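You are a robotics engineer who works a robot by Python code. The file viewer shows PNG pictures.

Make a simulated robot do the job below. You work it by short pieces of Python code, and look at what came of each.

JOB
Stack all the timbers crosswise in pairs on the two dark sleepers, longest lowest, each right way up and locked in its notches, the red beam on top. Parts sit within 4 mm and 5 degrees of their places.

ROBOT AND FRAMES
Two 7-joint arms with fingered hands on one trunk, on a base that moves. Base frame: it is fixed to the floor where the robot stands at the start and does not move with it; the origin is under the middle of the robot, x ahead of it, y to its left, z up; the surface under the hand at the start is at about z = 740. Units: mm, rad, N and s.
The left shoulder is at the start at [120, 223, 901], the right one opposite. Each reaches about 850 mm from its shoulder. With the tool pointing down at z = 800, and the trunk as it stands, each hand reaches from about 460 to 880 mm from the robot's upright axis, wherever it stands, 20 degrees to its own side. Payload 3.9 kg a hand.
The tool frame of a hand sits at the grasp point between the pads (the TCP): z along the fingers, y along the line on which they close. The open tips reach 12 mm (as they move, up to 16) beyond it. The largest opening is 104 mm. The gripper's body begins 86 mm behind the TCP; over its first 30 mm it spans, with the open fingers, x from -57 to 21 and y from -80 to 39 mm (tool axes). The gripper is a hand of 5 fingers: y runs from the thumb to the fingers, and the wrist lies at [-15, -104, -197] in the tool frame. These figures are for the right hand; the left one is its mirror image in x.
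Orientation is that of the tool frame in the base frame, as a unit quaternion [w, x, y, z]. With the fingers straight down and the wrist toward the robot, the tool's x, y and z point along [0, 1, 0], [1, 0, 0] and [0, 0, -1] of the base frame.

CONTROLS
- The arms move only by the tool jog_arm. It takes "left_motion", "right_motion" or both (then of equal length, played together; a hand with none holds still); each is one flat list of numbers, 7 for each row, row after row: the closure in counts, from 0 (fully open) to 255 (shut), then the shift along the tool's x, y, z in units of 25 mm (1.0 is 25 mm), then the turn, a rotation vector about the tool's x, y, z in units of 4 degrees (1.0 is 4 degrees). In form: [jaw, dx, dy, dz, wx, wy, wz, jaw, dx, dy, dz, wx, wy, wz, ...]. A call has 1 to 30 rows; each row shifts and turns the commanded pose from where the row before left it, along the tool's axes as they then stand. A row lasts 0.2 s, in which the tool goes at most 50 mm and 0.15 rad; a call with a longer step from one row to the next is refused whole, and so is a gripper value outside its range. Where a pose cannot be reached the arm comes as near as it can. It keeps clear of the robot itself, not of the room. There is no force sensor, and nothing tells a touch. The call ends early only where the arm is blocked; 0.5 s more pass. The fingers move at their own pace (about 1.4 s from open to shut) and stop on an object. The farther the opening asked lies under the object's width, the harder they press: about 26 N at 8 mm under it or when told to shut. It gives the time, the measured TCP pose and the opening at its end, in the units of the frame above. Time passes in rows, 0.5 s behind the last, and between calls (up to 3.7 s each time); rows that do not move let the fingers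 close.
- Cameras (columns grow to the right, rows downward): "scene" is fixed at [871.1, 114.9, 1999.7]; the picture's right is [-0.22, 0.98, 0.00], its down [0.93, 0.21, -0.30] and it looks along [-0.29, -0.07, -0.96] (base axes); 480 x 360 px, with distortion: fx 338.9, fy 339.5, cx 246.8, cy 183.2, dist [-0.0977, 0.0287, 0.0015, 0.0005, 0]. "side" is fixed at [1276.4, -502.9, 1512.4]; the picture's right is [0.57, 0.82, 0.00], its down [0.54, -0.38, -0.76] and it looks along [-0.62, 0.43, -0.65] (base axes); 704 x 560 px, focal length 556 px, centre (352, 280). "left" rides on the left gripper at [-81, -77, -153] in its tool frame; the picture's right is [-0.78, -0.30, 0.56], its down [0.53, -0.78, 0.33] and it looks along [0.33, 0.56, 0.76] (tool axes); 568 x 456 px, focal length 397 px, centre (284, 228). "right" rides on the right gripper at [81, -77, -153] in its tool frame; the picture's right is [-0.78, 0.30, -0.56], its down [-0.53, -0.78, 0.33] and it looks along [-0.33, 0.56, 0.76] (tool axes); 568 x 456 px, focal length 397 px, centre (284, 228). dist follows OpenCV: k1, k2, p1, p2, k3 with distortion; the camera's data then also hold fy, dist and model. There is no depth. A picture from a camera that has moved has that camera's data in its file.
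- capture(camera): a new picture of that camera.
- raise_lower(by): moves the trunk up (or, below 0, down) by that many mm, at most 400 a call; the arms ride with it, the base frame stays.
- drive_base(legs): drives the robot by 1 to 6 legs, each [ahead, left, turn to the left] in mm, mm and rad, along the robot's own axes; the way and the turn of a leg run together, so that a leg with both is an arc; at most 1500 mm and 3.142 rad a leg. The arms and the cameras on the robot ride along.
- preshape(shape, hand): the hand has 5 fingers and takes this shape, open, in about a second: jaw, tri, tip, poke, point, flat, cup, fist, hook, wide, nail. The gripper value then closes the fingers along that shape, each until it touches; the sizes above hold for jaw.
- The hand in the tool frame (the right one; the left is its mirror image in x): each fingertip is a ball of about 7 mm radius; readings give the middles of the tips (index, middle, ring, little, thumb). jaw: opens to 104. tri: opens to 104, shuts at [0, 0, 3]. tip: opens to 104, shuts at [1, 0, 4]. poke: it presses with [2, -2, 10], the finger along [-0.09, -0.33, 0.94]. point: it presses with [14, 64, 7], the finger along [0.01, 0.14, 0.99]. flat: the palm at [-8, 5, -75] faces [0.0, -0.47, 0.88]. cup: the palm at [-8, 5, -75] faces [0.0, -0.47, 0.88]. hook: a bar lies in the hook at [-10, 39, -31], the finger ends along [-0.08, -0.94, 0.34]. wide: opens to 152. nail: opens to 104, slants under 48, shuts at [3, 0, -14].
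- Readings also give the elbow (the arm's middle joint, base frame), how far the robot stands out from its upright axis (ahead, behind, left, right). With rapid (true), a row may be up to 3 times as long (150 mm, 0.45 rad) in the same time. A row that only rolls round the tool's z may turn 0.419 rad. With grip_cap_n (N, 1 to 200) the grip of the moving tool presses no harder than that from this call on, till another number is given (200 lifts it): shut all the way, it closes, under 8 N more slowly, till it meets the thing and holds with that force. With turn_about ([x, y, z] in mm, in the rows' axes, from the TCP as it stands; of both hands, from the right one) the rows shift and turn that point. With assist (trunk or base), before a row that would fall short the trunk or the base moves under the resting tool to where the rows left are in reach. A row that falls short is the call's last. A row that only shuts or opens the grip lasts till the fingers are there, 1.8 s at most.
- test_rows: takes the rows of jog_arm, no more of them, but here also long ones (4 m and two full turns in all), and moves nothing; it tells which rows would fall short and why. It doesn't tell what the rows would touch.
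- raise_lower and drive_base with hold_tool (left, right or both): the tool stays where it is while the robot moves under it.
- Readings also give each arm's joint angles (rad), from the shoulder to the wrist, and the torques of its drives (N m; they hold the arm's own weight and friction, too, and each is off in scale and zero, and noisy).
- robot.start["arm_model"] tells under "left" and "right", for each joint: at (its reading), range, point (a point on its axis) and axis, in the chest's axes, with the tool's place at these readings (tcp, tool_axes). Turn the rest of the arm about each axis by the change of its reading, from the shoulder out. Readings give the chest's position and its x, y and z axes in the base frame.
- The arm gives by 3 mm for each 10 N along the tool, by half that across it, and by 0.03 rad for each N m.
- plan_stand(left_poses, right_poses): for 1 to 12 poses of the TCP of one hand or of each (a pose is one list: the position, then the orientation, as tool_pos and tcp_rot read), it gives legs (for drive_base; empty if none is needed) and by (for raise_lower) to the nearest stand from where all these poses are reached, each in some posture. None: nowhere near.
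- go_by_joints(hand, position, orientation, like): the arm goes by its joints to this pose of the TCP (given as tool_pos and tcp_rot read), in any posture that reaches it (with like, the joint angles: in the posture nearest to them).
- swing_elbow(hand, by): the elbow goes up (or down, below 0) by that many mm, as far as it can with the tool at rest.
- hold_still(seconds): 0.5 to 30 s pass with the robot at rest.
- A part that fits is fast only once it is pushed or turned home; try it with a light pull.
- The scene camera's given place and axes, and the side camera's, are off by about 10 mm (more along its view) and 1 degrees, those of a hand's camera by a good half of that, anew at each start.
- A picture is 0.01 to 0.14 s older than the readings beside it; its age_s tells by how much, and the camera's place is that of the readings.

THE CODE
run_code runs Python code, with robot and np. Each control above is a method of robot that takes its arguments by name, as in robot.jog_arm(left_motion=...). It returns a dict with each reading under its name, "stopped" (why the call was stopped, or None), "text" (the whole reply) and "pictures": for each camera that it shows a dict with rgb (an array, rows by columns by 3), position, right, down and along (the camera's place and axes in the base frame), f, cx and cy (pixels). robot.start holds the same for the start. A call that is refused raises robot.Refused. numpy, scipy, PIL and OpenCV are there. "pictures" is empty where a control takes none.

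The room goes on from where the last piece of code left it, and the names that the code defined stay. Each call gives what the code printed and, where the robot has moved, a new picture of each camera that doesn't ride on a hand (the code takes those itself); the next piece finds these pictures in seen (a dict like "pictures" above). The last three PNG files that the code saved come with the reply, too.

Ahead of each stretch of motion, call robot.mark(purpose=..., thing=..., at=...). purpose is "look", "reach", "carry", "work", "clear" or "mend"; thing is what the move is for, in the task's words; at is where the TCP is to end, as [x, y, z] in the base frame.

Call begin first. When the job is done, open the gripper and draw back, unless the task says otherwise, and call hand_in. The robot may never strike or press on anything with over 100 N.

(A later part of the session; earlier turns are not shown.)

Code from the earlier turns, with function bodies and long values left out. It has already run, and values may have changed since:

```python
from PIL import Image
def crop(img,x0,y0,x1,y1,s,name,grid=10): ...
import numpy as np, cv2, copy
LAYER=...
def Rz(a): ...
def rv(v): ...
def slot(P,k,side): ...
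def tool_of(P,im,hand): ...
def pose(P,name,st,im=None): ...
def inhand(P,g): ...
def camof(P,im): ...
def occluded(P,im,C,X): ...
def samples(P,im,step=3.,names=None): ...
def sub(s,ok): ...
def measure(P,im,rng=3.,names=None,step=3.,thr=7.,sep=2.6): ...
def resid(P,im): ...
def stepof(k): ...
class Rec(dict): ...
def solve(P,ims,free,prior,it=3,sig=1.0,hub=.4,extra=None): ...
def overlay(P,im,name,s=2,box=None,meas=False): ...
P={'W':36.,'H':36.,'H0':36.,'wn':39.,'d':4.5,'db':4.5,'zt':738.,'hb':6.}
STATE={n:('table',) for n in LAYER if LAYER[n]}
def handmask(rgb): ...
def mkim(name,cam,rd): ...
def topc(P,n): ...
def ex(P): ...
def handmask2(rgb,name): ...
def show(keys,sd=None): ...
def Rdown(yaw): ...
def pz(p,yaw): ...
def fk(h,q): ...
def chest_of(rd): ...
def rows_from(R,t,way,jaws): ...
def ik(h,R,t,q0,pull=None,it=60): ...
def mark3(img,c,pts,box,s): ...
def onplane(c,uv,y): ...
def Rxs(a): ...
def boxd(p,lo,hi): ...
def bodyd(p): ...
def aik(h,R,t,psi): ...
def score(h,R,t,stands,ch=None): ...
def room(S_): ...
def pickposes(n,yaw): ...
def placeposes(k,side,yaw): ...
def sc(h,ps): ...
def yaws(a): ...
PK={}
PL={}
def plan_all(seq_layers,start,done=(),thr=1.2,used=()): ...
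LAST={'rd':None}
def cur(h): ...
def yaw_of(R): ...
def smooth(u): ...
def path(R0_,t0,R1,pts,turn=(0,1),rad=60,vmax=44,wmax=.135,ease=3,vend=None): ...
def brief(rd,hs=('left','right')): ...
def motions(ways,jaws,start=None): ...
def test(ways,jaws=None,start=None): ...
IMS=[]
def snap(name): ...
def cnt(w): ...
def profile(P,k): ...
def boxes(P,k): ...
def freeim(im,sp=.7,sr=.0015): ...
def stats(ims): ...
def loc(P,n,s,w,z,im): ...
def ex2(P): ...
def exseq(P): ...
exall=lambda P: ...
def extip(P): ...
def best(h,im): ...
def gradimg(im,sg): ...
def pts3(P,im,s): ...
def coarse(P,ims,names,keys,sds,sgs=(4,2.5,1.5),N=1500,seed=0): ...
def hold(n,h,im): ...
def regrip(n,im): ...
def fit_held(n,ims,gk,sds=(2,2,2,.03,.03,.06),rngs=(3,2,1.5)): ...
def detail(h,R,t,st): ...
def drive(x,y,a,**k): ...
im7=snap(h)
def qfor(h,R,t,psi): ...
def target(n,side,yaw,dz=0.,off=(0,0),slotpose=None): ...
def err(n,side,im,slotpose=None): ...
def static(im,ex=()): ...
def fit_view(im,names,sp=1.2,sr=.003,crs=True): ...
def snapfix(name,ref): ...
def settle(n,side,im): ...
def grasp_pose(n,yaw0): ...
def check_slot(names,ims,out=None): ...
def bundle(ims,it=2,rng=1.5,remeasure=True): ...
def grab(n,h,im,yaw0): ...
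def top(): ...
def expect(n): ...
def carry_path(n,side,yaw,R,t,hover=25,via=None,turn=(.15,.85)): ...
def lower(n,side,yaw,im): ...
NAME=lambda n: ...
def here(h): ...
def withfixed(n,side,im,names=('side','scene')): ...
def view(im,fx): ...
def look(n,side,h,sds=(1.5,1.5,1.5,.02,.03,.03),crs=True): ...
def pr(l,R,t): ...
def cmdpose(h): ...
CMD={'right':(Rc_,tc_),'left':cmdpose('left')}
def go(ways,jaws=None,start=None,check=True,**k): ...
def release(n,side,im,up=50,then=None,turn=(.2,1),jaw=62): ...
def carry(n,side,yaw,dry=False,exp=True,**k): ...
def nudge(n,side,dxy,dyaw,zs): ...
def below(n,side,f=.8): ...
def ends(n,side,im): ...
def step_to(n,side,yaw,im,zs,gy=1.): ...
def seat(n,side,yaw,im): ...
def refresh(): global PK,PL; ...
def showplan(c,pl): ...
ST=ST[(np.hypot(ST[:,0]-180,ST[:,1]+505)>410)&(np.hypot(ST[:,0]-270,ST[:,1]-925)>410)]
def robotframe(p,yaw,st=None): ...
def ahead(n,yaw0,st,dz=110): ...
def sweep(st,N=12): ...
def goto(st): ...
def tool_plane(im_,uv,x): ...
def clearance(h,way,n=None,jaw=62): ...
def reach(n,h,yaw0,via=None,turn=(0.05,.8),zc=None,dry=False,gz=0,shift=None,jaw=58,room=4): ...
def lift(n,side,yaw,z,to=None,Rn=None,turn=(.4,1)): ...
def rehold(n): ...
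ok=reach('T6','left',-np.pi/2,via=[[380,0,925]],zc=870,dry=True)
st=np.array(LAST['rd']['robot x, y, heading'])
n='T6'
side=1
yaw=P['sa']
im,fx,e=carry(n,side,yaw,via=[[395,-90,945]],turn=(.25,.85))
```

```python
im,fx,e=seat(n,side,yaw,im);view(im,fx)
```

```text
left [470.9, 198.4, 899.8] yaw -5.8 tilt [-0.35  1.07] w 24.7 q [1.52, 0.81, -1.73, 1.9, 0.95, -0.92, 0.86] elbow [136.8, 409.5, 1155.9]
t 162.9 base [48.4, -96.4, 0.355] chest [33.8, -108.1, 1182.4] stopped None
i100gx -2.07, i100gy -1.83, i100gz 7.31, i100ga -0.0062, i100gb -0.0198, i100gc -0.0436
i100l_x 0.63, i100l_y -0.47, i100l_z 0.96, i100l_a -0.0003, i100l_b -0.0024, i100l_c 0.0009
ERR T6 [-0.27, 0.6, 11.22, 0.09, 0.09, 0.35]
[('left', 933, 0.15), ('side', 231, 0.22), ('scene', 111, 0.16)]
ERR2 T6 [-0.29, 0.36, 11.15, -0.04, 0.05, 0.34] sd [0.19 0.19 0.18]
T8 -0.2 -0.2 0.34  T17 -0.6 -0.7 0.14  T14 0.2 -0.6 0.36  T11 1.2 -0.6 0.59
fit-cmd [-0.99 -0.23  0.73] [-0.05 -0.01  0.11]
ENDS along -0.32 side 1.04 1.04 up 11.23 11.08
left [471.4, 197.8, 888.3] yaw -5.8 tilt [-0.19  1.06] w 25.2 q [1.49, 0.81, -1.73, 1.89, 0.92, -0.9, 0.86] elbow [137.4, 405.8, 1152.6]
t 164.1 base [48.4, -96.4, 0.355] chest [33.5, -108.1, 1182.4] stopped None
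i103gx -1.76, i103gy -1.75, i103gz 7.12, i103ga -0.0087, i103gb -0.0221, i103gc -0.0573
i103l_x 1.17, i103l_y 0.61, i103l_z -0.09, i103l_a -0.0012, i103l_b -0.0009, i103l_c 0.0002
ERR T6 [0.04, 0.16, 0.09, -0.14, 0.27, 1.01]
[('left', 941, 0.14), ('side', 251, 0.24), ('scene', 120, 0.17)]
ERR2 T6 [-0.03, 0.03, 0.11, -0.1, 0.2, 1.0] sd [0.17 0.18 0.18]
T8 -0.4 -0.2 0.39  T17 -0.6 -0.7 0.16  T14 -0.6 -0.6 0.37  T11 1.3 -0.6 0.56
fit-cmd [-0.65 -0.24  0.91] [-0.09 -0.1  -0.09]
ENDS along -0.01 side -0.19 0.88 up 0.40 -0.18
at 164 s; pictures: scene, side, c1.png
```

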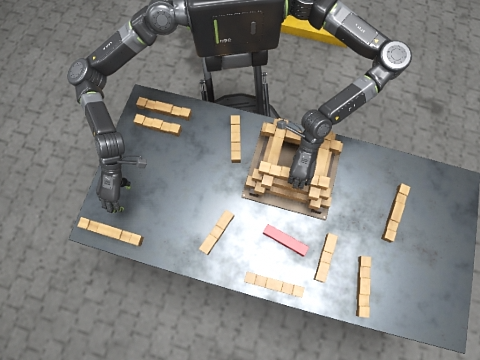

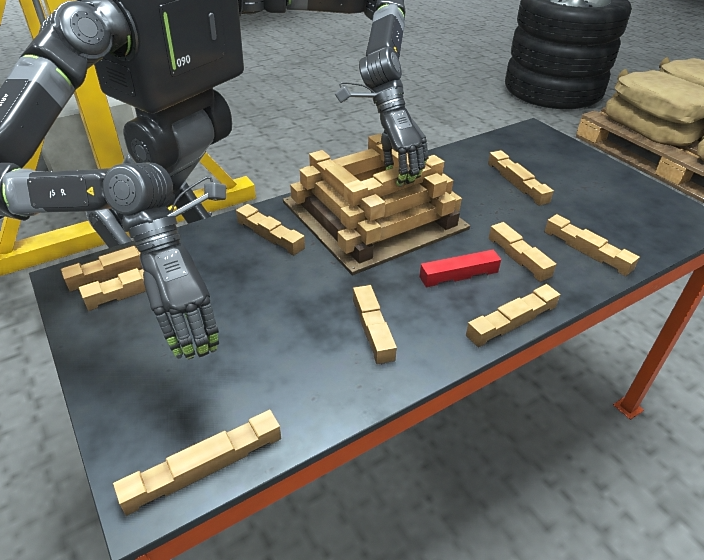

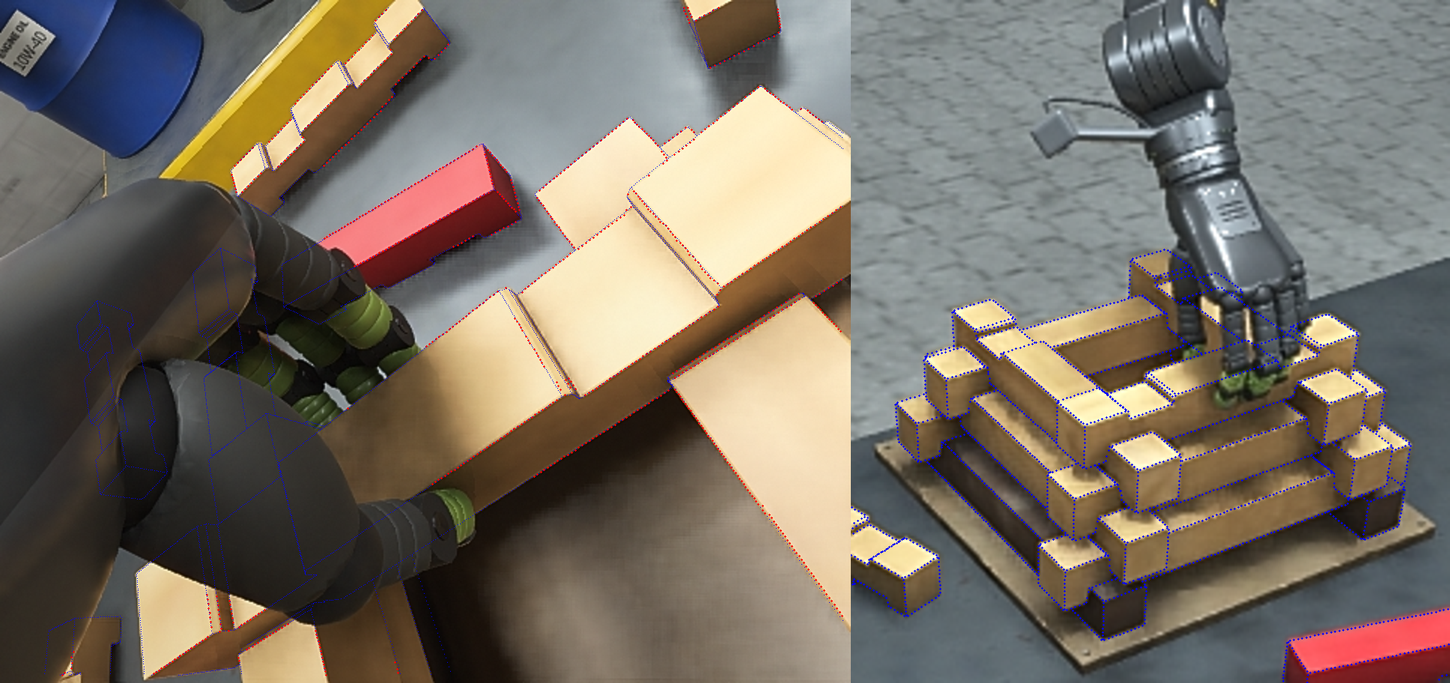

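```python
def settle(n,side,im):
    e=err(n,side,im);STATE[n]=('slot',side)
    for a,v in zip(('du','dv','dw','ru','rv','rw'),(e[0],e[1],0,0,0,np.radians(e[5]))): P[n+a]=float(v)
stn=(-50,300,np.radians(-20))
Rp,tp=ahead('T18',-np.pi/2,stn,170);print(tp,np.degrees(yaw_of(Rp)))
release('T6',1,im,then=(Rp,[tp]))
im=reach('T5','right',0,zc=860,turn=(0,.6));overlay(P,im,'c1.png',1)
```

```text
[256.92949354 489.68520704 936.30112809] -61.67515547531884
clear [ 11  21  47  55  52  54  66  71  83  91 105 119 126]
left [256.7, 488.2, 936.5] yaw -61.8 tilt [0.31 0.19] w 62.8 q [1.47, 1.38, -1.56, 1.3, 2.23, -1.43, -1.61] elbow [-41.5, 443.4, 1175.7]
t 169.1 base [48.4, -96.4, 0.355] chest [30.9, -106.5, 1185.2] stopped None
8 [123 109  93  77  48  18  10  10]
right [783.2, -418.5, 766.4] yaw -4.1 tilt [-0.17 -0.16] w 24.1 q [0.73, 0.8, -0.5, 0.89, 0.73, -0.84, 0.32] elbow [379.1, -460.6, 1009.5]
t 173.3 base [48.4, -96.4, 0.355] chest [31.1, -107.4, 1179.1] stopped None
i106gx 0.89, i106gy -1.03, i106gz 7.99, i106ga -0.0096, i106gb 0.0273, i106gc 0.0708
[('right', 362, 0.14)]
at 173 s; pictures: scene, side, c1.png
```

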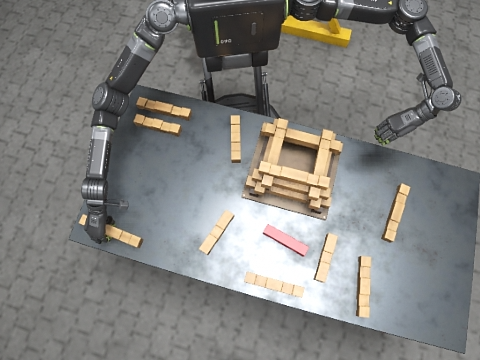

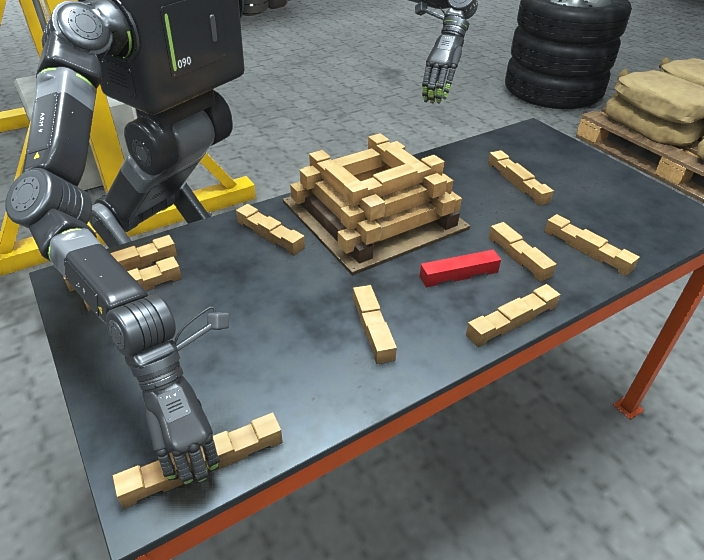

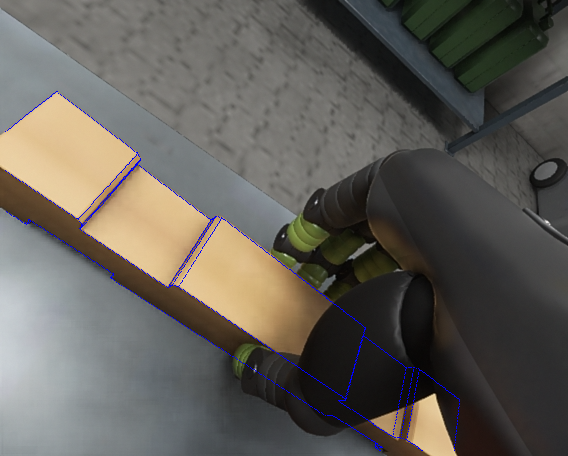

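```python
n='T5';side=-1;yaw=P['sa']
detail('right',*placeposes(5,-1,P['sa'])[0],np.array(stn));detail('right',*grasp_pose('T1',0),np.array(stn))
Rp,tp=robotframe((480,-330,965),np.radians(5))
lift(n,side,yaw,965,to=tp,Rn=Rp,turn=(.25,1))
goto(stn)
im=rehold(n)
print(carry(n,side,yaw,exp=False,turn=(0,.8),dry=True))
```

```text
right [320. 205. 888.] d [355.] cl [60. 75. 85. 91. 89.]
[[ 0.77  0.21 -1.09  2.08  0.27 -1.77  0.96]
 [ 1.12  0.32 -1.44  2.08  0.52 -1.62  1.32]
 [ 1.58  0.29 -1.87  2.08  0.73 -1.34  1.7 ]]
right [ 250. -365.  766.] d [570.] cl [132. 141. 148. 155. 158.]
[[ 0.47  0.79 -0.06  1.02  1.16 -1.06 -0.75]
 [ 0.57  0.99 -0.52  1.02  1.5  -0.85 -0.68]
 [ 0.97  1.13 -1.34  1.02  2.01 -0.59 -0.75]]
12 [214 214 218 219 212 198 191 190 191 192 194 195]
sweep {'right': np.int64(145), 'left': np.int64(126), 'waist': 131, 'maxx': 48}
left [490.1, 619.2, 935.9] yaw -101.8 tilt [ 0. -0.] w 62.8 q [1.48, 1.38, -1.55, 1.3, 2.22, -1.45, -1.59] elbow [231.4, 776.3, 1167.5]
right [295.8, -167.9, 963.9] yaw -14.7 tilt [ 0.23 -0.11] w 22.8 q [0.7, 1.05, -0.47, 1.98, 0.95, -1.39, 0.51] elbow [-89.9, -220.6, 1054.5]
t 179.7 base [-50.4, 301.4, -0.35] chest [-66.4, 309.6, 1177.7] stopped None
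i107gx -0.45, i107gy -1.42, i107gz 5.87, i107ga -0.0057, i107gb 0.0348, i107gc 0.0636
[('right', 392, 0.11)]
13 [134 117  97  76  63  61  60  59  59  58  43  21  11]
True
at 180 s; pictures: scene, side
```

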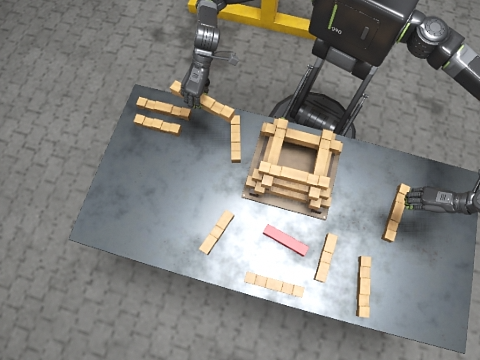

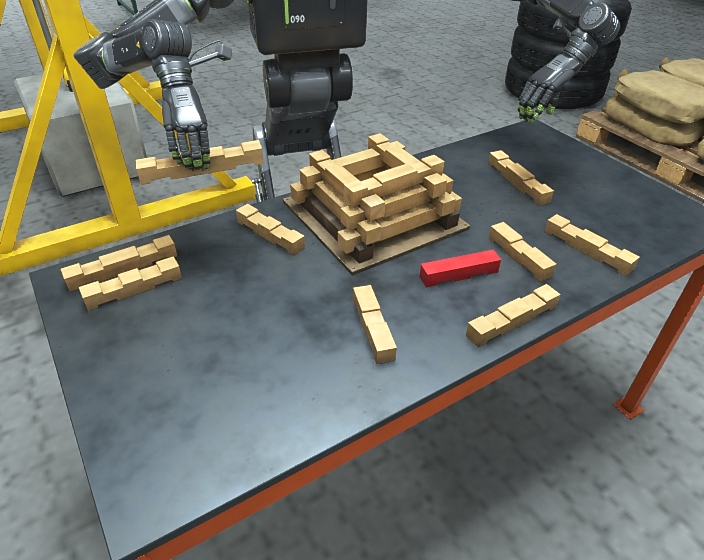

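```python
im,fx,e=carry(n,side,yaw,exp=False,turn=(0,.8))
im,fx,e=seat(n,side,yaw,im);view(im,fx)
```

```text
13 [134 117  97  76  63  61  60  59  59  58  43  21  11]
right [320.9, 204.2, 911.4] yaw -0.0 tilt [-0.57 -1.86] w 22.6 q [0.93, 0.24, -1.16, 2.11, 0.43, -1.8, 1.02] elbow [115.9, -60.8, 979.7]
t 182.7 base [-50.4, 301.5, -0.35] chest [-65.4, 309.4, 1179.9] stopped None
i108gx -0.31, i108gy -1.71, i108gz 5.99, i108ga 0.0013, i108gb 0.0674, i108gc 0.0078
i108r_x 0.34, i108r_y -0.30, i108r_z 1.71, i108r_a 0.0020, i108r_b 0.0013, i108r_c 0.0018
ERR T5 [-1.2, 0.83, 24.58, 0.79, -1.96, 3.3]
[('right', 1392, 0.23), ('side', 299, 0.25), ('scene', 146, 0.13)]
ERR2 T5 [-1.23, 1.15, 24.35, 0.79, -2.04, 3.31] sd [0.08 0.16 0.18]
T8 -0.4 -0.2 0.42  T17 -0.5 -0.1 0.26  T14 -0.8 -0.7 0.34  T11 1.3 -0.4 0.50  T6 -0.1 0.1 1.17
right [322.1, 206.6, 899.8] yaw -2.8 tilt [-0.02 -3.97] w 23.0 q [0.98, 0.24, -1.27, 2.08, 0.4, -1.8, 1.12] elbow [126.6, -59.7, 991.4]
t 184.0 base [-50.4, 301.5, -0.35] chest [-64.8, 310.0, 1177.0] stopped None
i111gx -0.55, i111gy -1.71, i111gz 5.92, i111ga 0.0067, i111gb 0.0711, i111gc 0.0177
i111r_x -1.02, i111r_y -0.72, i111r_z 0.76, i111r_a 0.0007, i111r_b 0.0005, i111r_c 0.0006
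ERR T5 [0.16, -0.35, 10.69, 0.27, -0.09, -0.13]
[('right', 1517, 0.23), ('side', 261, 0.26), ('scene', 135, 0.12)]
ERR2 T5 [0.16, -0.39, 10.7, 0.29, -0.11, -0.11] sd [0.08 0.13 0.17]
T8 -0.5 -0.1 0.42  T17 -0.5 -0.2 0.30  T14 -0.8 -0.7 0.31  T11 1.4 -0.5 0.48  T6 -0.1 0.0 1.27
fit-cmd [0.34 1.23 0.1 ] [-0.09  0.06 -0.09]
ENDS along 1.25 side 1.18 -1.33 up 10.53 10.86
right [322.4, 206.4, 887.8] yaw -2.2 tilt [ 0.65 -3.98] w 23.0 q [0.96, 0.26, -1.29, 2.08, 0.38, -1.76, 1.12] elbow [117.8, -64.9, 989.2]
t 185.3 base [-50.4, 301.5, -0.35] chest [-65.0, 310.0, 1177.1] stopped None
i114gx -0.45, i114gy -1.74, i114gz 6.00, i114ga 0.0105, i114gb 0.0669, i114gc 0.0204
i114r_x -0.22, i114r_y -0.06, i114r_z -0.11, i114r_a 0.0004, i114r_b 0.0003, i114r_c -0.0005
ERR T5 [-0.97, -0.28, -0.19, -0.02, 0.05, 0.3]
[('right', 1484, 0.2), ('side', 272, 0.25), ('scene', 142, 0.12)]
ERR2 T5 [-1.0, -0.3, -0.19, -0.01, 0.03, 0.33] sd [0.07 0.12 0.15]
T8 -0.5 -0.1 0.40  T17 -0.2 -0.2 0.32  T14 -0.8 -0.7 0.34  T11 1.4 -0.4 0.44  T6 0.2 0.0 1.31
fit-cmd [ 0.03 -0.22  0.88] [ 0.2  -0.23  0.07]
ENDS along 0.09 side 0.60 -0.59 up -0.15 -0.23
at 185 s; pictures: scene, side, c1.png
```

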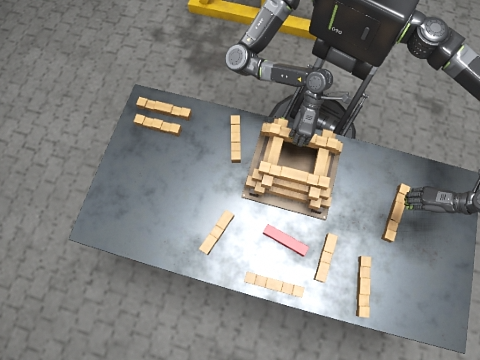

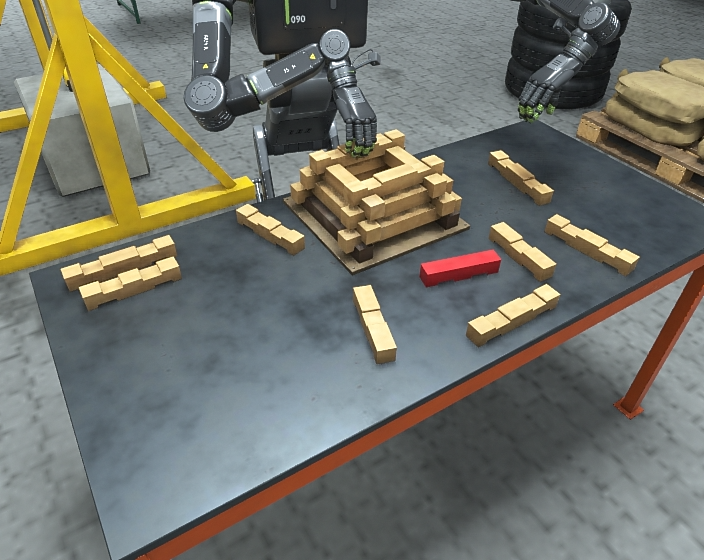

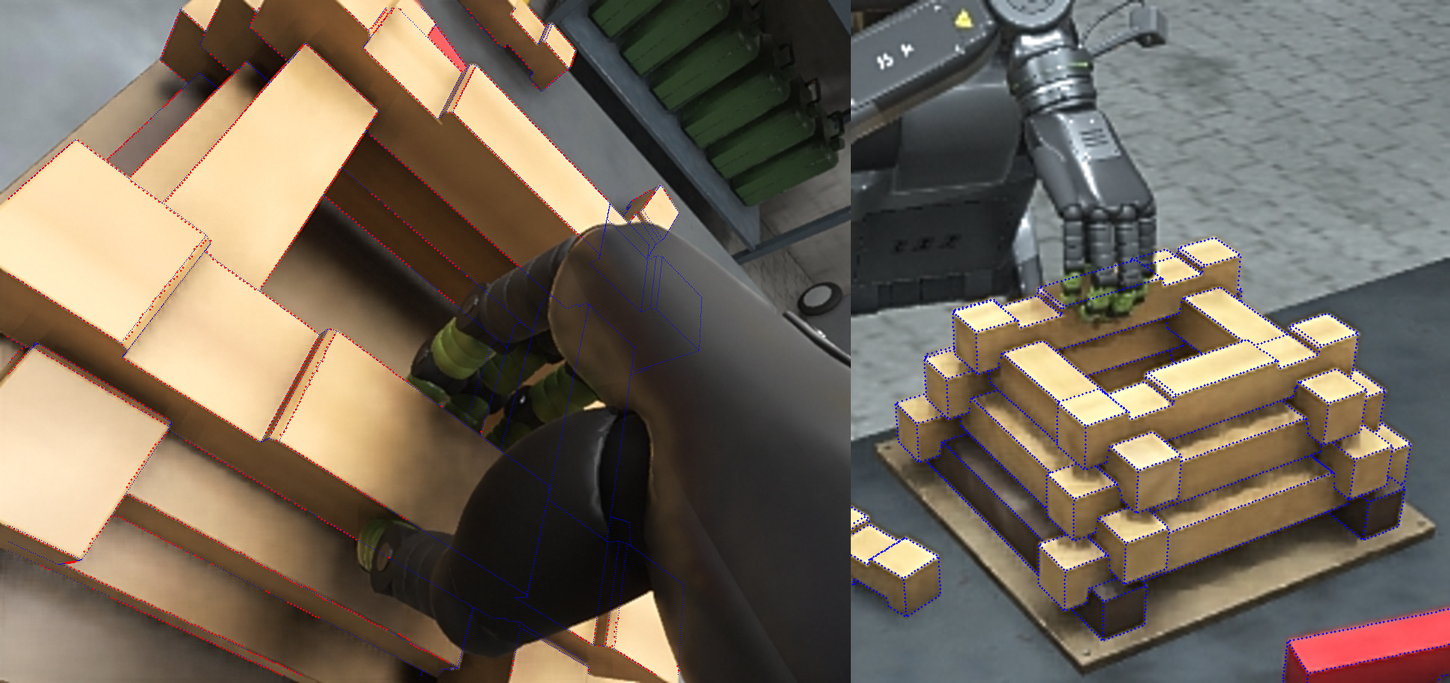

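```python
def spacing(k,im=None):
    """play left lengthwise for the timbers of layer k, from how the pair under them lies"""
    out=[]
    for side_ in ((-1,1) if k<10 else (1,)):
        R,t=slot(P,k,side_);du=[]
        for o in [o for o in LAYER if LAYER[o]==k-1]:
            Ro,to=pose(P,o,STATE[o],im);s_=-(R.T@(to-t))[1]/(R.T@Ro[:,0])[1];x=(R.T@(to+Ro[:,0]*s_-t))[0];du.append(x-np.sign(x)*P['p%d'%(k-1)])
        out.append(round(float(2-abs(du[0]-du[1])),2))
    print('play for layer',k,out);return out
spacing(6,im)
robot.mark(purpose='work',thing=NAME(n),at=CMD['right'][1].tolist())
im,fx,e=nudge(n,side,(-.2,0.2),.75,[1.2,.8]);spacing(6,im);ends(n,side,im)
crop(im['cam']['rgb'],0,190,140,310,7,'c1.png')
```

```text
play for layer 6 [1.17, 0.56]
right [322.2, 206.6, 887.8] yaw -1.7 tilt [ 0.43 -4.06] w 23.5 q [0.96, 0.26, -1.29, 2.08, 0.38, -1.76, 1.11] elbow [119.1, -66.5, 987.2]
t 185.7 base [-50.4, 301.5, -0.35] chest [-64.8, 309.8, 1177.0] stopped None
i117gx -0.39, i117gy -1.70, i117gz 6.05, i117ga 0.0095, i117gb 0.0702, i117gc 0.0314
i117r_x -0.47, i117r_y -0.69, i117r_z 0.18, i117r_a 0.0016, i117r_b -0.0010, i117r_c -0.0013
ERR T5 [-0.84, -0.18, -0.13, -0.0, 0.07, 0.28]
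[('right', 1475, 0.21), ('side', 274, 0.24), ('scene', 139, 0.11)]
ERR2 T5 [-0.82, -0.18, -0.12, 0.01, 0.08, 0.3] sd [0.07 0.12 0.15]
T8 -0.4 -0.1 0.40  T17 -0.2 -0.2 0.33  T14 -0.8 -0.7 0.36  T11 1.3 -0.5 0.43  T6 0.2 -0.0 1.35
play for layer 6 [0.94, 0.63]
ENDS along 0.29 side 0.73 -0.54 up -0.01 -0.23
at 186 s; pictures: scene, side, c1.png
```

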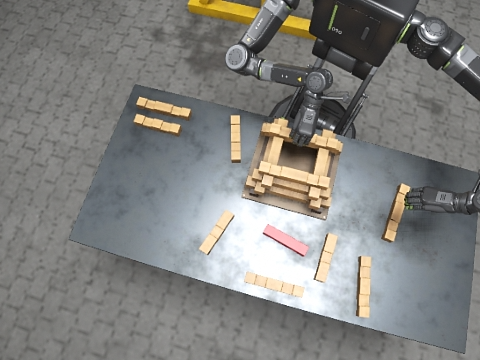

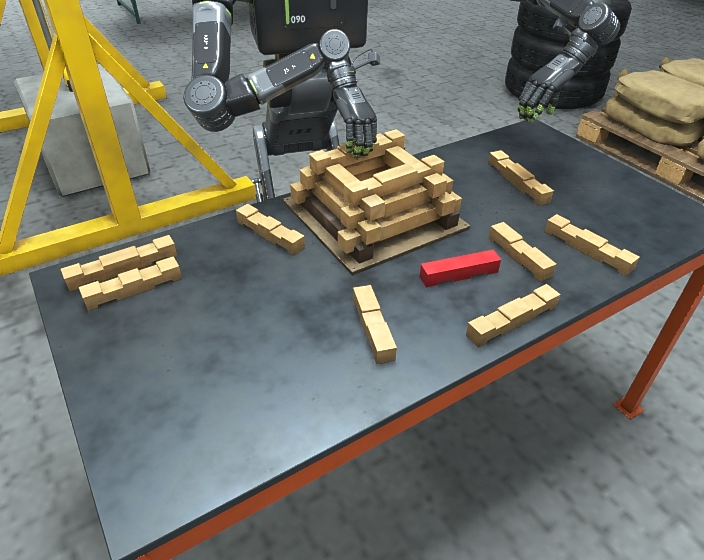

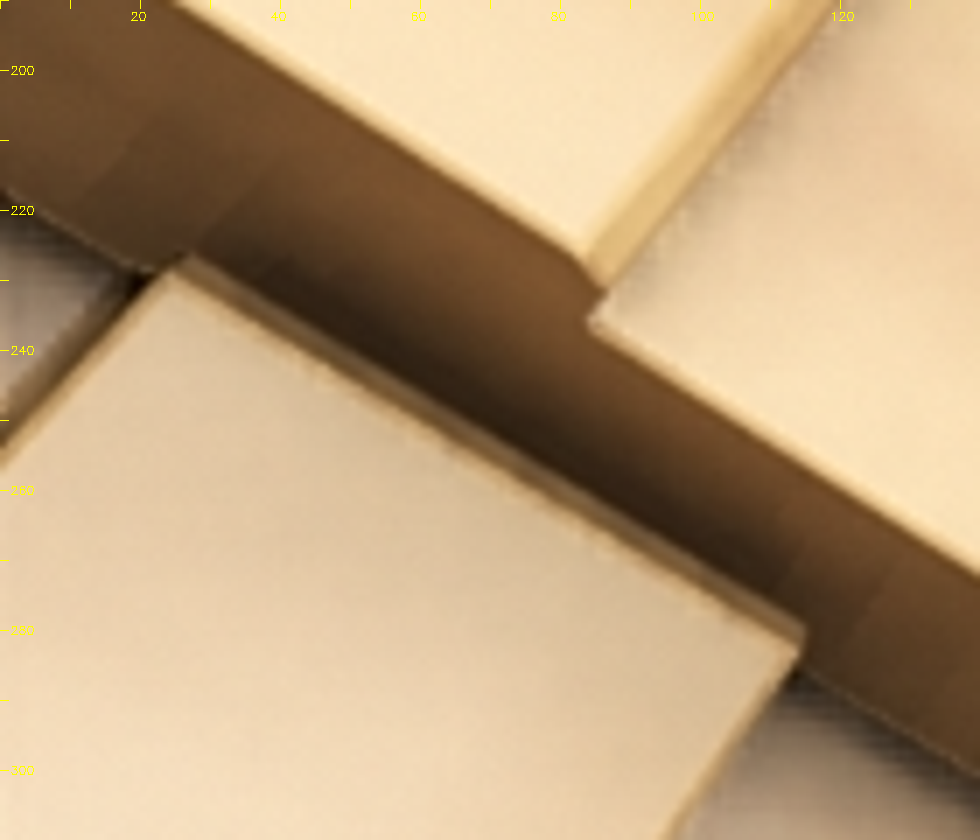

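```python
def byid(i,c): return [x for x in IMS if x['id']==i and x['name']==c][0]
g=lambda a:(255*(a/255.)**.55).astype(np.uint8)
a=g(crop(im7['cam']['rgb'],508,185,568,240,12,'c1.png',0))
b=g(crop(byid('i107','right')['cam']['rgb'],85,250,145,305,12,'c1.png',0))
c=g(crop(byid('i107','right')['cam']['rgb'],0,195,60,250,12,'c1.png',0))
d=g(crop(byid('i86','left')['cam']['rgb'],435,205,495,260,12,'c1.png',0))
Image.fromarray(np.vstack([np.hstack([a,b]),np.hstack([c,d])])).resize((1080,990)).save('c1.png')
```

```text
at 186 s; pictures: c1.png
```

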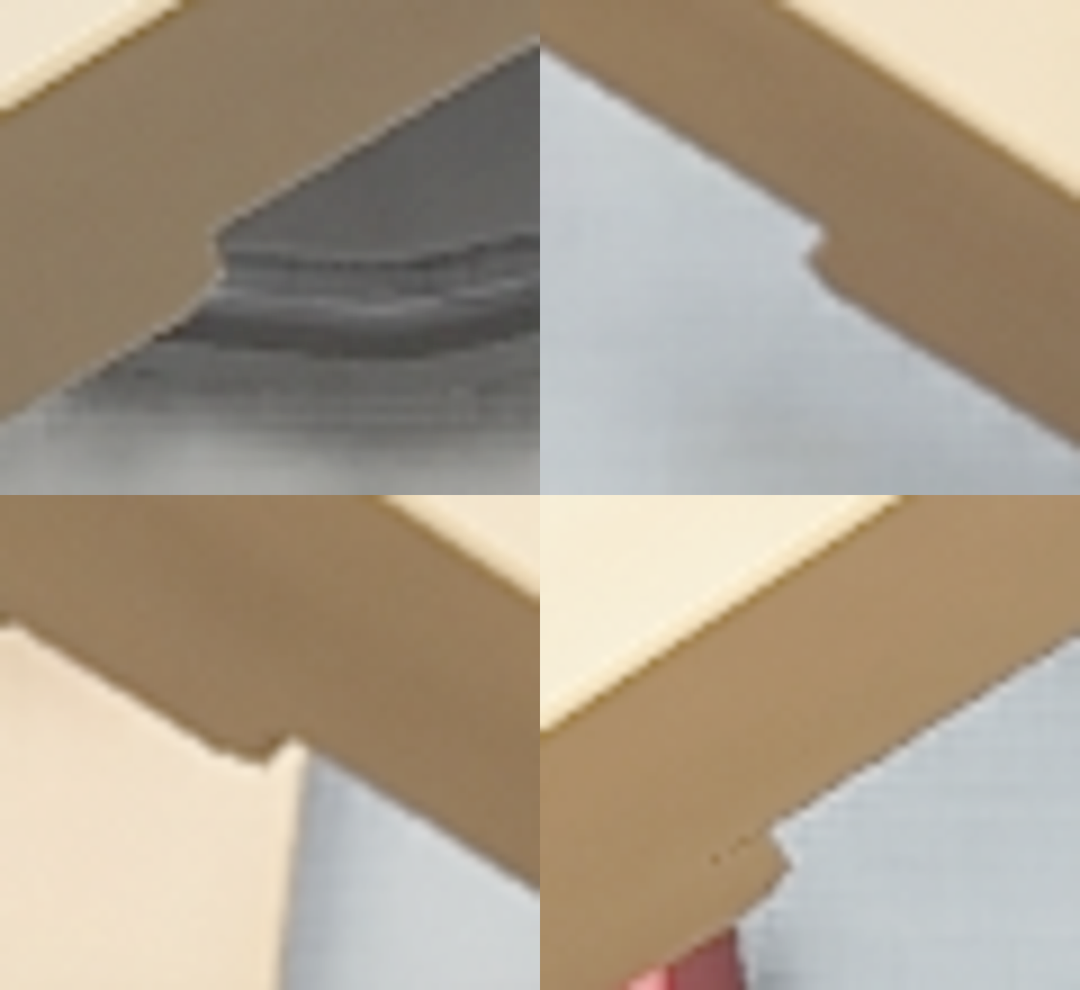

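```python
P['eh']=2.;P['ez']=2.
release('T5',-1,im)
im=reach('T1','right',0,via=[[300,20,945]],zc=870)
n='T1';side=-1;yaw=P['sa']+np.pi/2;EXP=[.035,.04]
im,fx,e=carry(n,side,yaw,via=[[330,-110,965]],turn=(.15,.8));view(im,fx)
```

```text
clear [11 21 32]
right [321.6, 205.3, 936.7] yaw -1.7 tilt [ 0.43 -4.06] w 62.9 q [1.06, 0.22, -1.22, 2.12, 0.5, -1.86, 1.12] elbow [137.7, -64.6, 1014.4]
t 188.2 base [-50.4, 301.5, -0.35] chest [-66.2, 309.6, 1178.3] stopped None
18 [ 31  32  33  34  45  77 114 137 134 141 120 105  97  87  57  21  11   9]
right [250.1, -365.4, 765.5] yaw -3.4 tilt [-0.08 -0.08] w 25.8 q [0.68, 1.09, -0.83, 1.06, 1.68, -0.73, -0.65] elbow [-97.1, -219.9, 1055.9]
t 194.5 base [-50.4, 301.5, -0.35] chest [-65.9, 308.2, 1178.8] stopped None
i120gx 1.38, i120gy -1.12, i120gz 6.96, i120ga -0.0110, i120gb 0.0177, i120gc 0.0746
[('right', 392, 0.18)]
22 [ 40  40  57  79  91  99 109 117 126 134 144 148 140 130 116  96  70  46
  41  37  22  11]
right [391.6, 136.1, 934.4] yaw 88.3 tilt [ 1.94 -0.72] w 23.5 q [1.2, 0.36, -1.06, 1.42, 1.63, -1.44, -0.96] elbow [137.9, -109.4, 1065.7]
t 200.0 base [-50.4, 301.5, -0.35] chest [-64.7, 309.7, 1179.4] stopped None
i121gx 0.53, i121gy -1.95, i121gz 5.66, i121ga -0.0011, i121gb 0.0105, i121gc -0.0054
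i121r_x 2.25, i121r_y -1.27, i121r_z 1.27, i121r_a 0.0026, i121r_b 0.0011, i121r_c 0.0019
ERR T1 [2.08, -0.84, 24.99, -0.53, -1.25, 2.4]
[('right', 1521, 0.22), ('side', 223, 0.24), ('scene', 106, 0.11)]
ERR2 T1 [1.97, -0.78, 24.95, -0.51, -1.32, 2.38] sd [0.15 0.08 0.15]
T14 -0.9 -0.8 0.36  T11 0.9 -0.3 0.47  T6 0.2 0.3 1.20  T5 -0.7 -0.1 0.25
at 200 s; pictures: scene, side, c1.png
```

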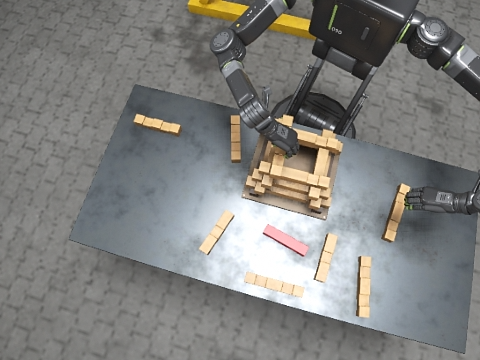

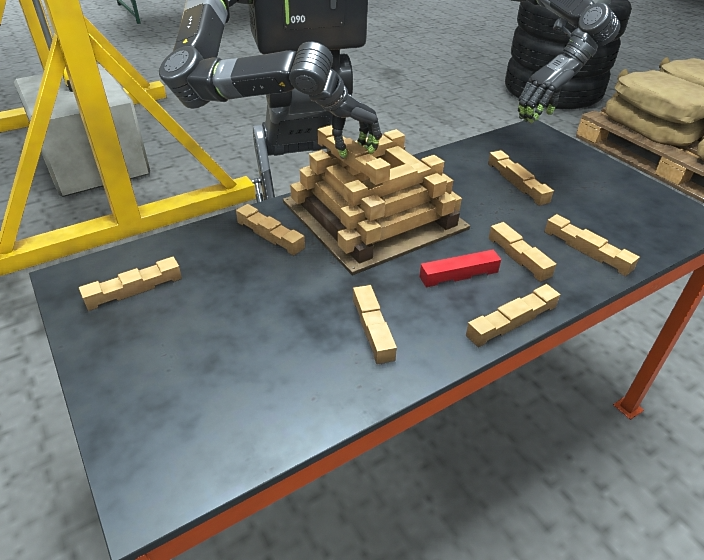

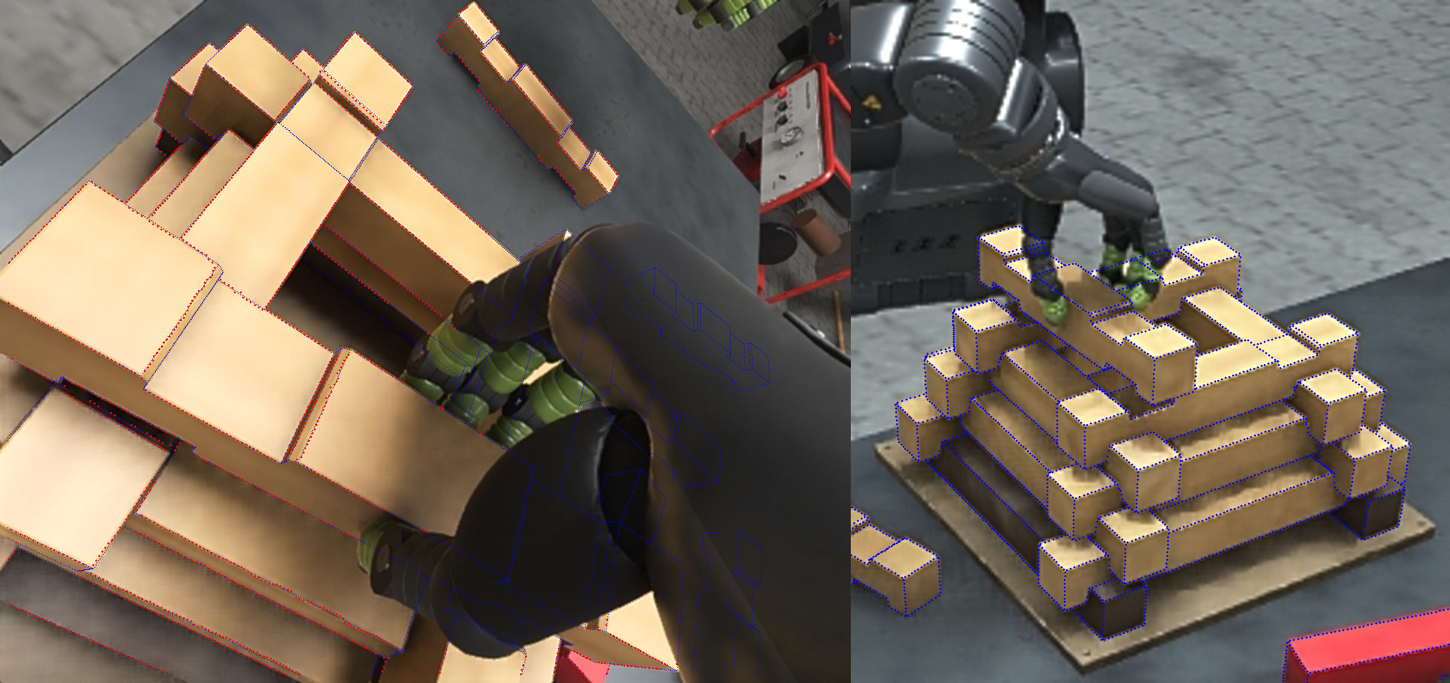

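```python
im,fx,e=seat(n,side,yaw,im);view(im,fx)
```

```text
right [389.4, 136.4, 920.3] yaw 86.8 tilt [ 0.56 -0.36] w 23.6 q [1.18, 0.36, -1.07, 1.4, 1.62, -1.43, -0.95] elbow [130.4, -104.6, 1054.8]
t 201.2 base [-50.4, 301.5, -0.35] chest [-64.7, 309.7, 1179.4] stopped None
i124gx 0.41, i124gy -1.85, i124gz 5.57, i124ga 0.0001, i124gb 0.0072, i124gc 0.0097
i124r_x 0.88, i124r_y -0.56, i124r_z -1.03, i124r_a 0.0020, i124r_b -0.0002, i124r_c 0.0018
ERR T1 [0.36, -1.09, 11.59, -0.3, -0.04, -0.18]
[('right', 1530, 0.2), ('side', 221, 0.22), ('scene', 109, 0.1)]
ERR2 T1 [0.45, -1.09, 11.67, -0.29, -0.05, -0.16] sd [0.13 0.07 0.15]
T14 -0.9 -0.7 0.36  T11 1.0 -0.3 0.48  T6 0.2 0.2 1.19  T5 -0.7 -0.2 0.27
fit-cmd [-0.33 -0.84  1.1 ] [-0.2   0.13  0.43]
ENDS along -0.37 side -0.18 -1.54 up 11.60 11.74
right [392.6, 138.0, 909.8] yaw 86.8 tilt [0.7  0.32] w 24.4 q [1.16, 0.36, -1.07, 1.4, 1.62, -1.41, -0.98] elbow [130.9, -105.9, 1049.1]
t 202.7 base [-50.4, 301.5, -0.35] chest [-64.8, 310.0, 1179.4] stopped None
i127gx 0.70, i127gy -1.83, i127gz 5.43, i127ga -0.0013, i127gb 0.0135, i127gc 0.0144
i127r_x 0.44, i127r_y -0.66, i127r_z 1.15, i127r_a 0.0006, i127r_b -0.0003, i127r_c 0.0007
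ERR T1 [0.67, -0.63, -0.28, 0.35, 0.07, -0.26]
[('right', 1549, 0.2), ('side', 197, 0.25), ('scene', 109, 0.09)]
ERR2 T1 [0.79, -0.69, -0.34, 0.39, 0.1, -0.23] sd [0.12 0.07 0.16]
T14 -0.9 -0.7 0.41  T11 1.0 -0.4 0.46  T6 -0.3 0.3 1.00  T5 -0.7 -0.3 0.34
fit-cmd [ 0.38 -0.72  0.59] [ 0.29 -0.31 -0.15]
ENDS along 0.02 side 0.32 -0.67 up -0.21 -0.46
at 203 s; pictures: scene, side, c1.png
```

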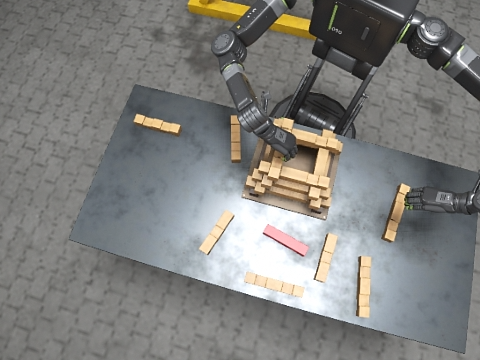

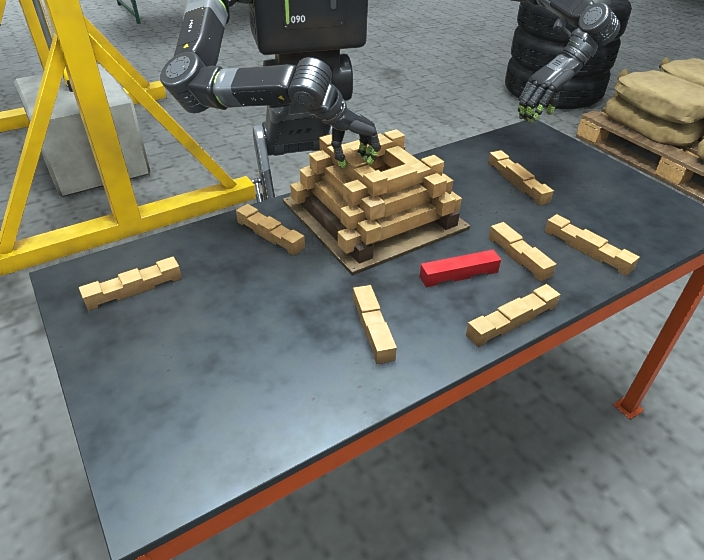

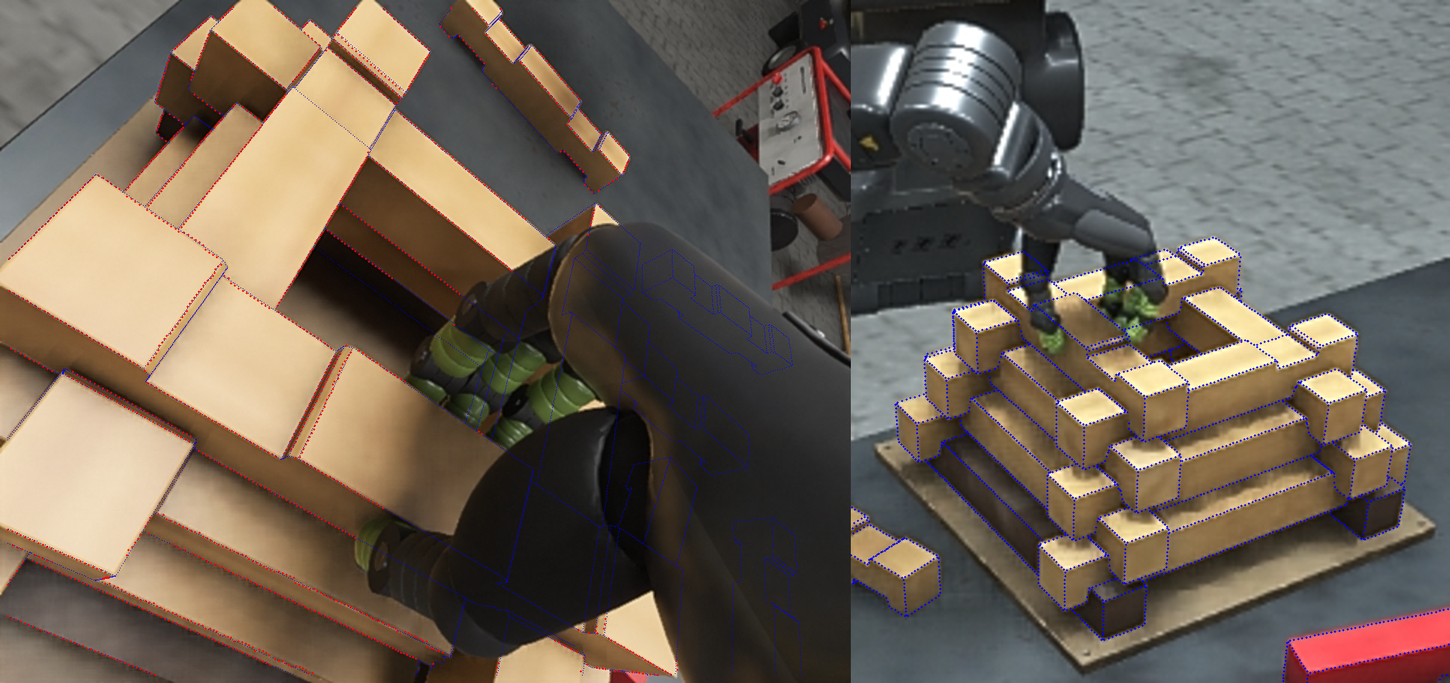

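```python
import itertools
def plan2(layers,start,thr=1.4):
    D=np.linalg.norm(ST[:,None,:2]-ST[None,:,:2],axis=-1)/400+np.abs(ST[:,None,2]-ST[None,:,2])/.7;D=D+(D>0)*1.0
    V=np.linalg.norm(ST[:,:2]-start[:2],axis=1)/400+np.abs(ST[:,2]-start[2])/.7;V=np.where(V<.12,0,V+1);H_=[[] for _ in ST]
    def step(V,H_,s,tag,pen=0):
        ok=np.where(s>thr)[0];fin=np.where(V<1e8)[0];V2=np.full(len(ST),1e9);H2=[None]*len(ST)
        if len(ok)==0 or len(fin)==0: return V2,H2
        C=V[fin,None]+D[np.ix_(fin,ok)];j=C.argmin(0);V2[ok]=C.min(0)+.25*np.maximum(0,2.5-s[ok])+pen
        for o,jj in zip(ok,j): H2[o]=H_[fin[jj]]+[(tag,o,s[o])]
        return V2,H2
    def merge(L):
        Vs=np.array([l[0] for l in L]);j=Vs.argmin(0);return Vs.min(0),[L[jj][1][i] for i,jj in enumerate(j)]
    def pick(S_,n,h):
        return merge([step(*S_,s,('pick',n,h,y),.7*(y<-.8 if h=='right' else y>.8)) for (hh,nn,y),s in PK.items() if (hh,nn)==(h,n)])
    def place(S_,n,h,k,side):
        return merge([step(*S_,s,('place',n,h,y,side)) for (h2,k2,s2,y),s in PL.items() if (h2,k2,s2)==(h,k,side) and not(y<-.8 if h=='right' else y>.8)])
    S_=(V,H_)
    for k in layers:
        ns=[n for n in LAYER if LAYER[n]==k];L=[]
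        if k==10: S_=merge([place(pick(S_,'RED',h),'RED',h,10,1) for h in('left','right')]);continue
        for (a,b),side,ha,hb in itertools.product((ns,ns[::-1]),(-1,1),('left','right'),('left','right')):
            A_=pick(S_,a,ha);L.append(place(pick(place(A_,a,ha,k,side),b,hb),b,hb,k,-side))
            if ha!=hb:
                B_=pick(A_,b,hb);L.append(place(place(B_,a,ha,k,side),b,hb,k,-side));L.append(place(place(B_,b,hb,k,-side),a,ha,k,side))
        S_=merge(L)
    i=S_[0].argmin();return S_[0][i],S_[1][i]
showplan(*plan2(range(7,11),np.array([-50,300,-.35])))
```

```text
cost 12.0
DRIVE [150. 380. -20.]     ('pick', 'T15', 'left') -85 () 2.1
DRIVE [125. 380.  10.]     ('pick', 'T12', 'right') -3 () 1.7
DRIVE [-100.  140.   10.]  ('place', 'T15', 'left') -4 (-1,) 2.0
                           ('place', 'T12', 'right') -4 (1,) 1.7
                           ('pick', 'T7', 'right') 103 () 3.3
                           ('place', 'T7', 'right') 86 (-1,) 3.0
                           ('pick', 'T2', 'right') -4 () 3.2
                           ('place', 'T2', 'right') 86 (1,) 3.1
DRIVE [125.  20.   0.]     ('pick', 'T10', 'right') 69 () 2.4
                           ('pick', 'T13', 'left') 83 () 1.4
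DRIVE [-100.  100.    0.]  ('place', 'T10', 'right') -4 (1,) 1.6
                           ('place', 'T13', 'left') -4 (-1,) 1.7
DRIVE [25. 60.  0.]        ('pick', 'RED', 'left') -18 () 2.3
                           ('place', 'RED', 'left') -94 (1,) 2.2
at 203 s; pictures: none, as the robot has not moved
```

```python
Rp,tp=robotframe((610,-300,950),np.radians(-13));print(tp)
release('T1',-1,im,then=(Rp,[tp]))
im=reach('T18','left',-np.pi/2)
n='T18';side=1;yaw=P['sa']-np.pi/2;EXP=[.025,.035]
im,fx,e=carry(n,side,yaw,via=[[460,500,965]]);view(im,fx);spacing(6)
```

```text
[ 419.7480126 -189.4794764  950.       ]
clear [  9  20  47  53  52  57  67  75  81  91 104 120 137 155 175 181 184 189
 193 189]
right [420.2, -190.2, 951.1] yaw -33.0 tilt [-0.1  -0.05] w 62.5 q [1.17, 0.79, -0.99, 1.51, 0.77, -1.36, 0.82] elbow [31.1, -202.5, 1087.5]
t 208.7 base [-50.4, 301.5, -0.35] chest [-65.3, 307.9, 1178.9] stopped None
8 [137 115  89  64  40  18  10  10]
left [490.0, 611.3, 765.8] yaw -101.8 tilt [-0.11  0.01] w 25.8 q [1.13, 1.2, -1.62, 1.07, 2.38, -1.17, -1.91] elbow [261.9, 744.1, 1113.4]
t 212.8 base [-50.4, 301.5, -0.35] chest [-65.3, 309.3, 1179.5] stopped None
i130gx -1.33, i130gy -1.23, i130gz 6.96, i130ga -0.0037, i130gb 0.0020, i130gc -0.0603
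[('left', 456, 0.12)]
15 [ 91  91  97 115 137 159 165 135 100  69  52  54  44  22  11]
left [401.7, 263.2, 935.4] yaw -95.8 tilt [1.39 0.27] w 24.5 q [1.54, 0.88, -1.63, 1.88, 1.72, -0.87, -0.42] elbow [338.2, 653.1, 1163.6]
t 216.9 base [-50.4, 301.5, -0.35] chest [-65.5, 307.3, 1179.7] stopped None
i131gx -0.92, i131gy -1.45, i131gz 7.02, i131ga 0.0034, i131gb 0.0164, i131gc -0.0325
i131l_x -0.50, i131l_y -0.89, i131l_z 0.70, i131l_a -0.0012, i131l_b 0.0020, i131l_c -0.0008
ERR T18 [3.65, -1.05, 24.99, 0.58, -2.18, -0.46]
[('left', 1338, 0.17), ('side', 231, 0.24), ('scene', 121, 0.09)]
ERR2 T18 [3.45, -1.04, 24.94, 0.6, -2.21, -0.4] sd [0.15 0.1  0.15]
T14 -1.0 -0.5 0.38  T11 1.0 -0.5 0.40  T6 -0.4 -0.1 0.89  T5 -0.9 -0.1 0.36  T1 0.8 -0.8 -0.38
play for layer 6 [1.37, 1.42]
at 217 s; pictures: scene, side, c1.png
```

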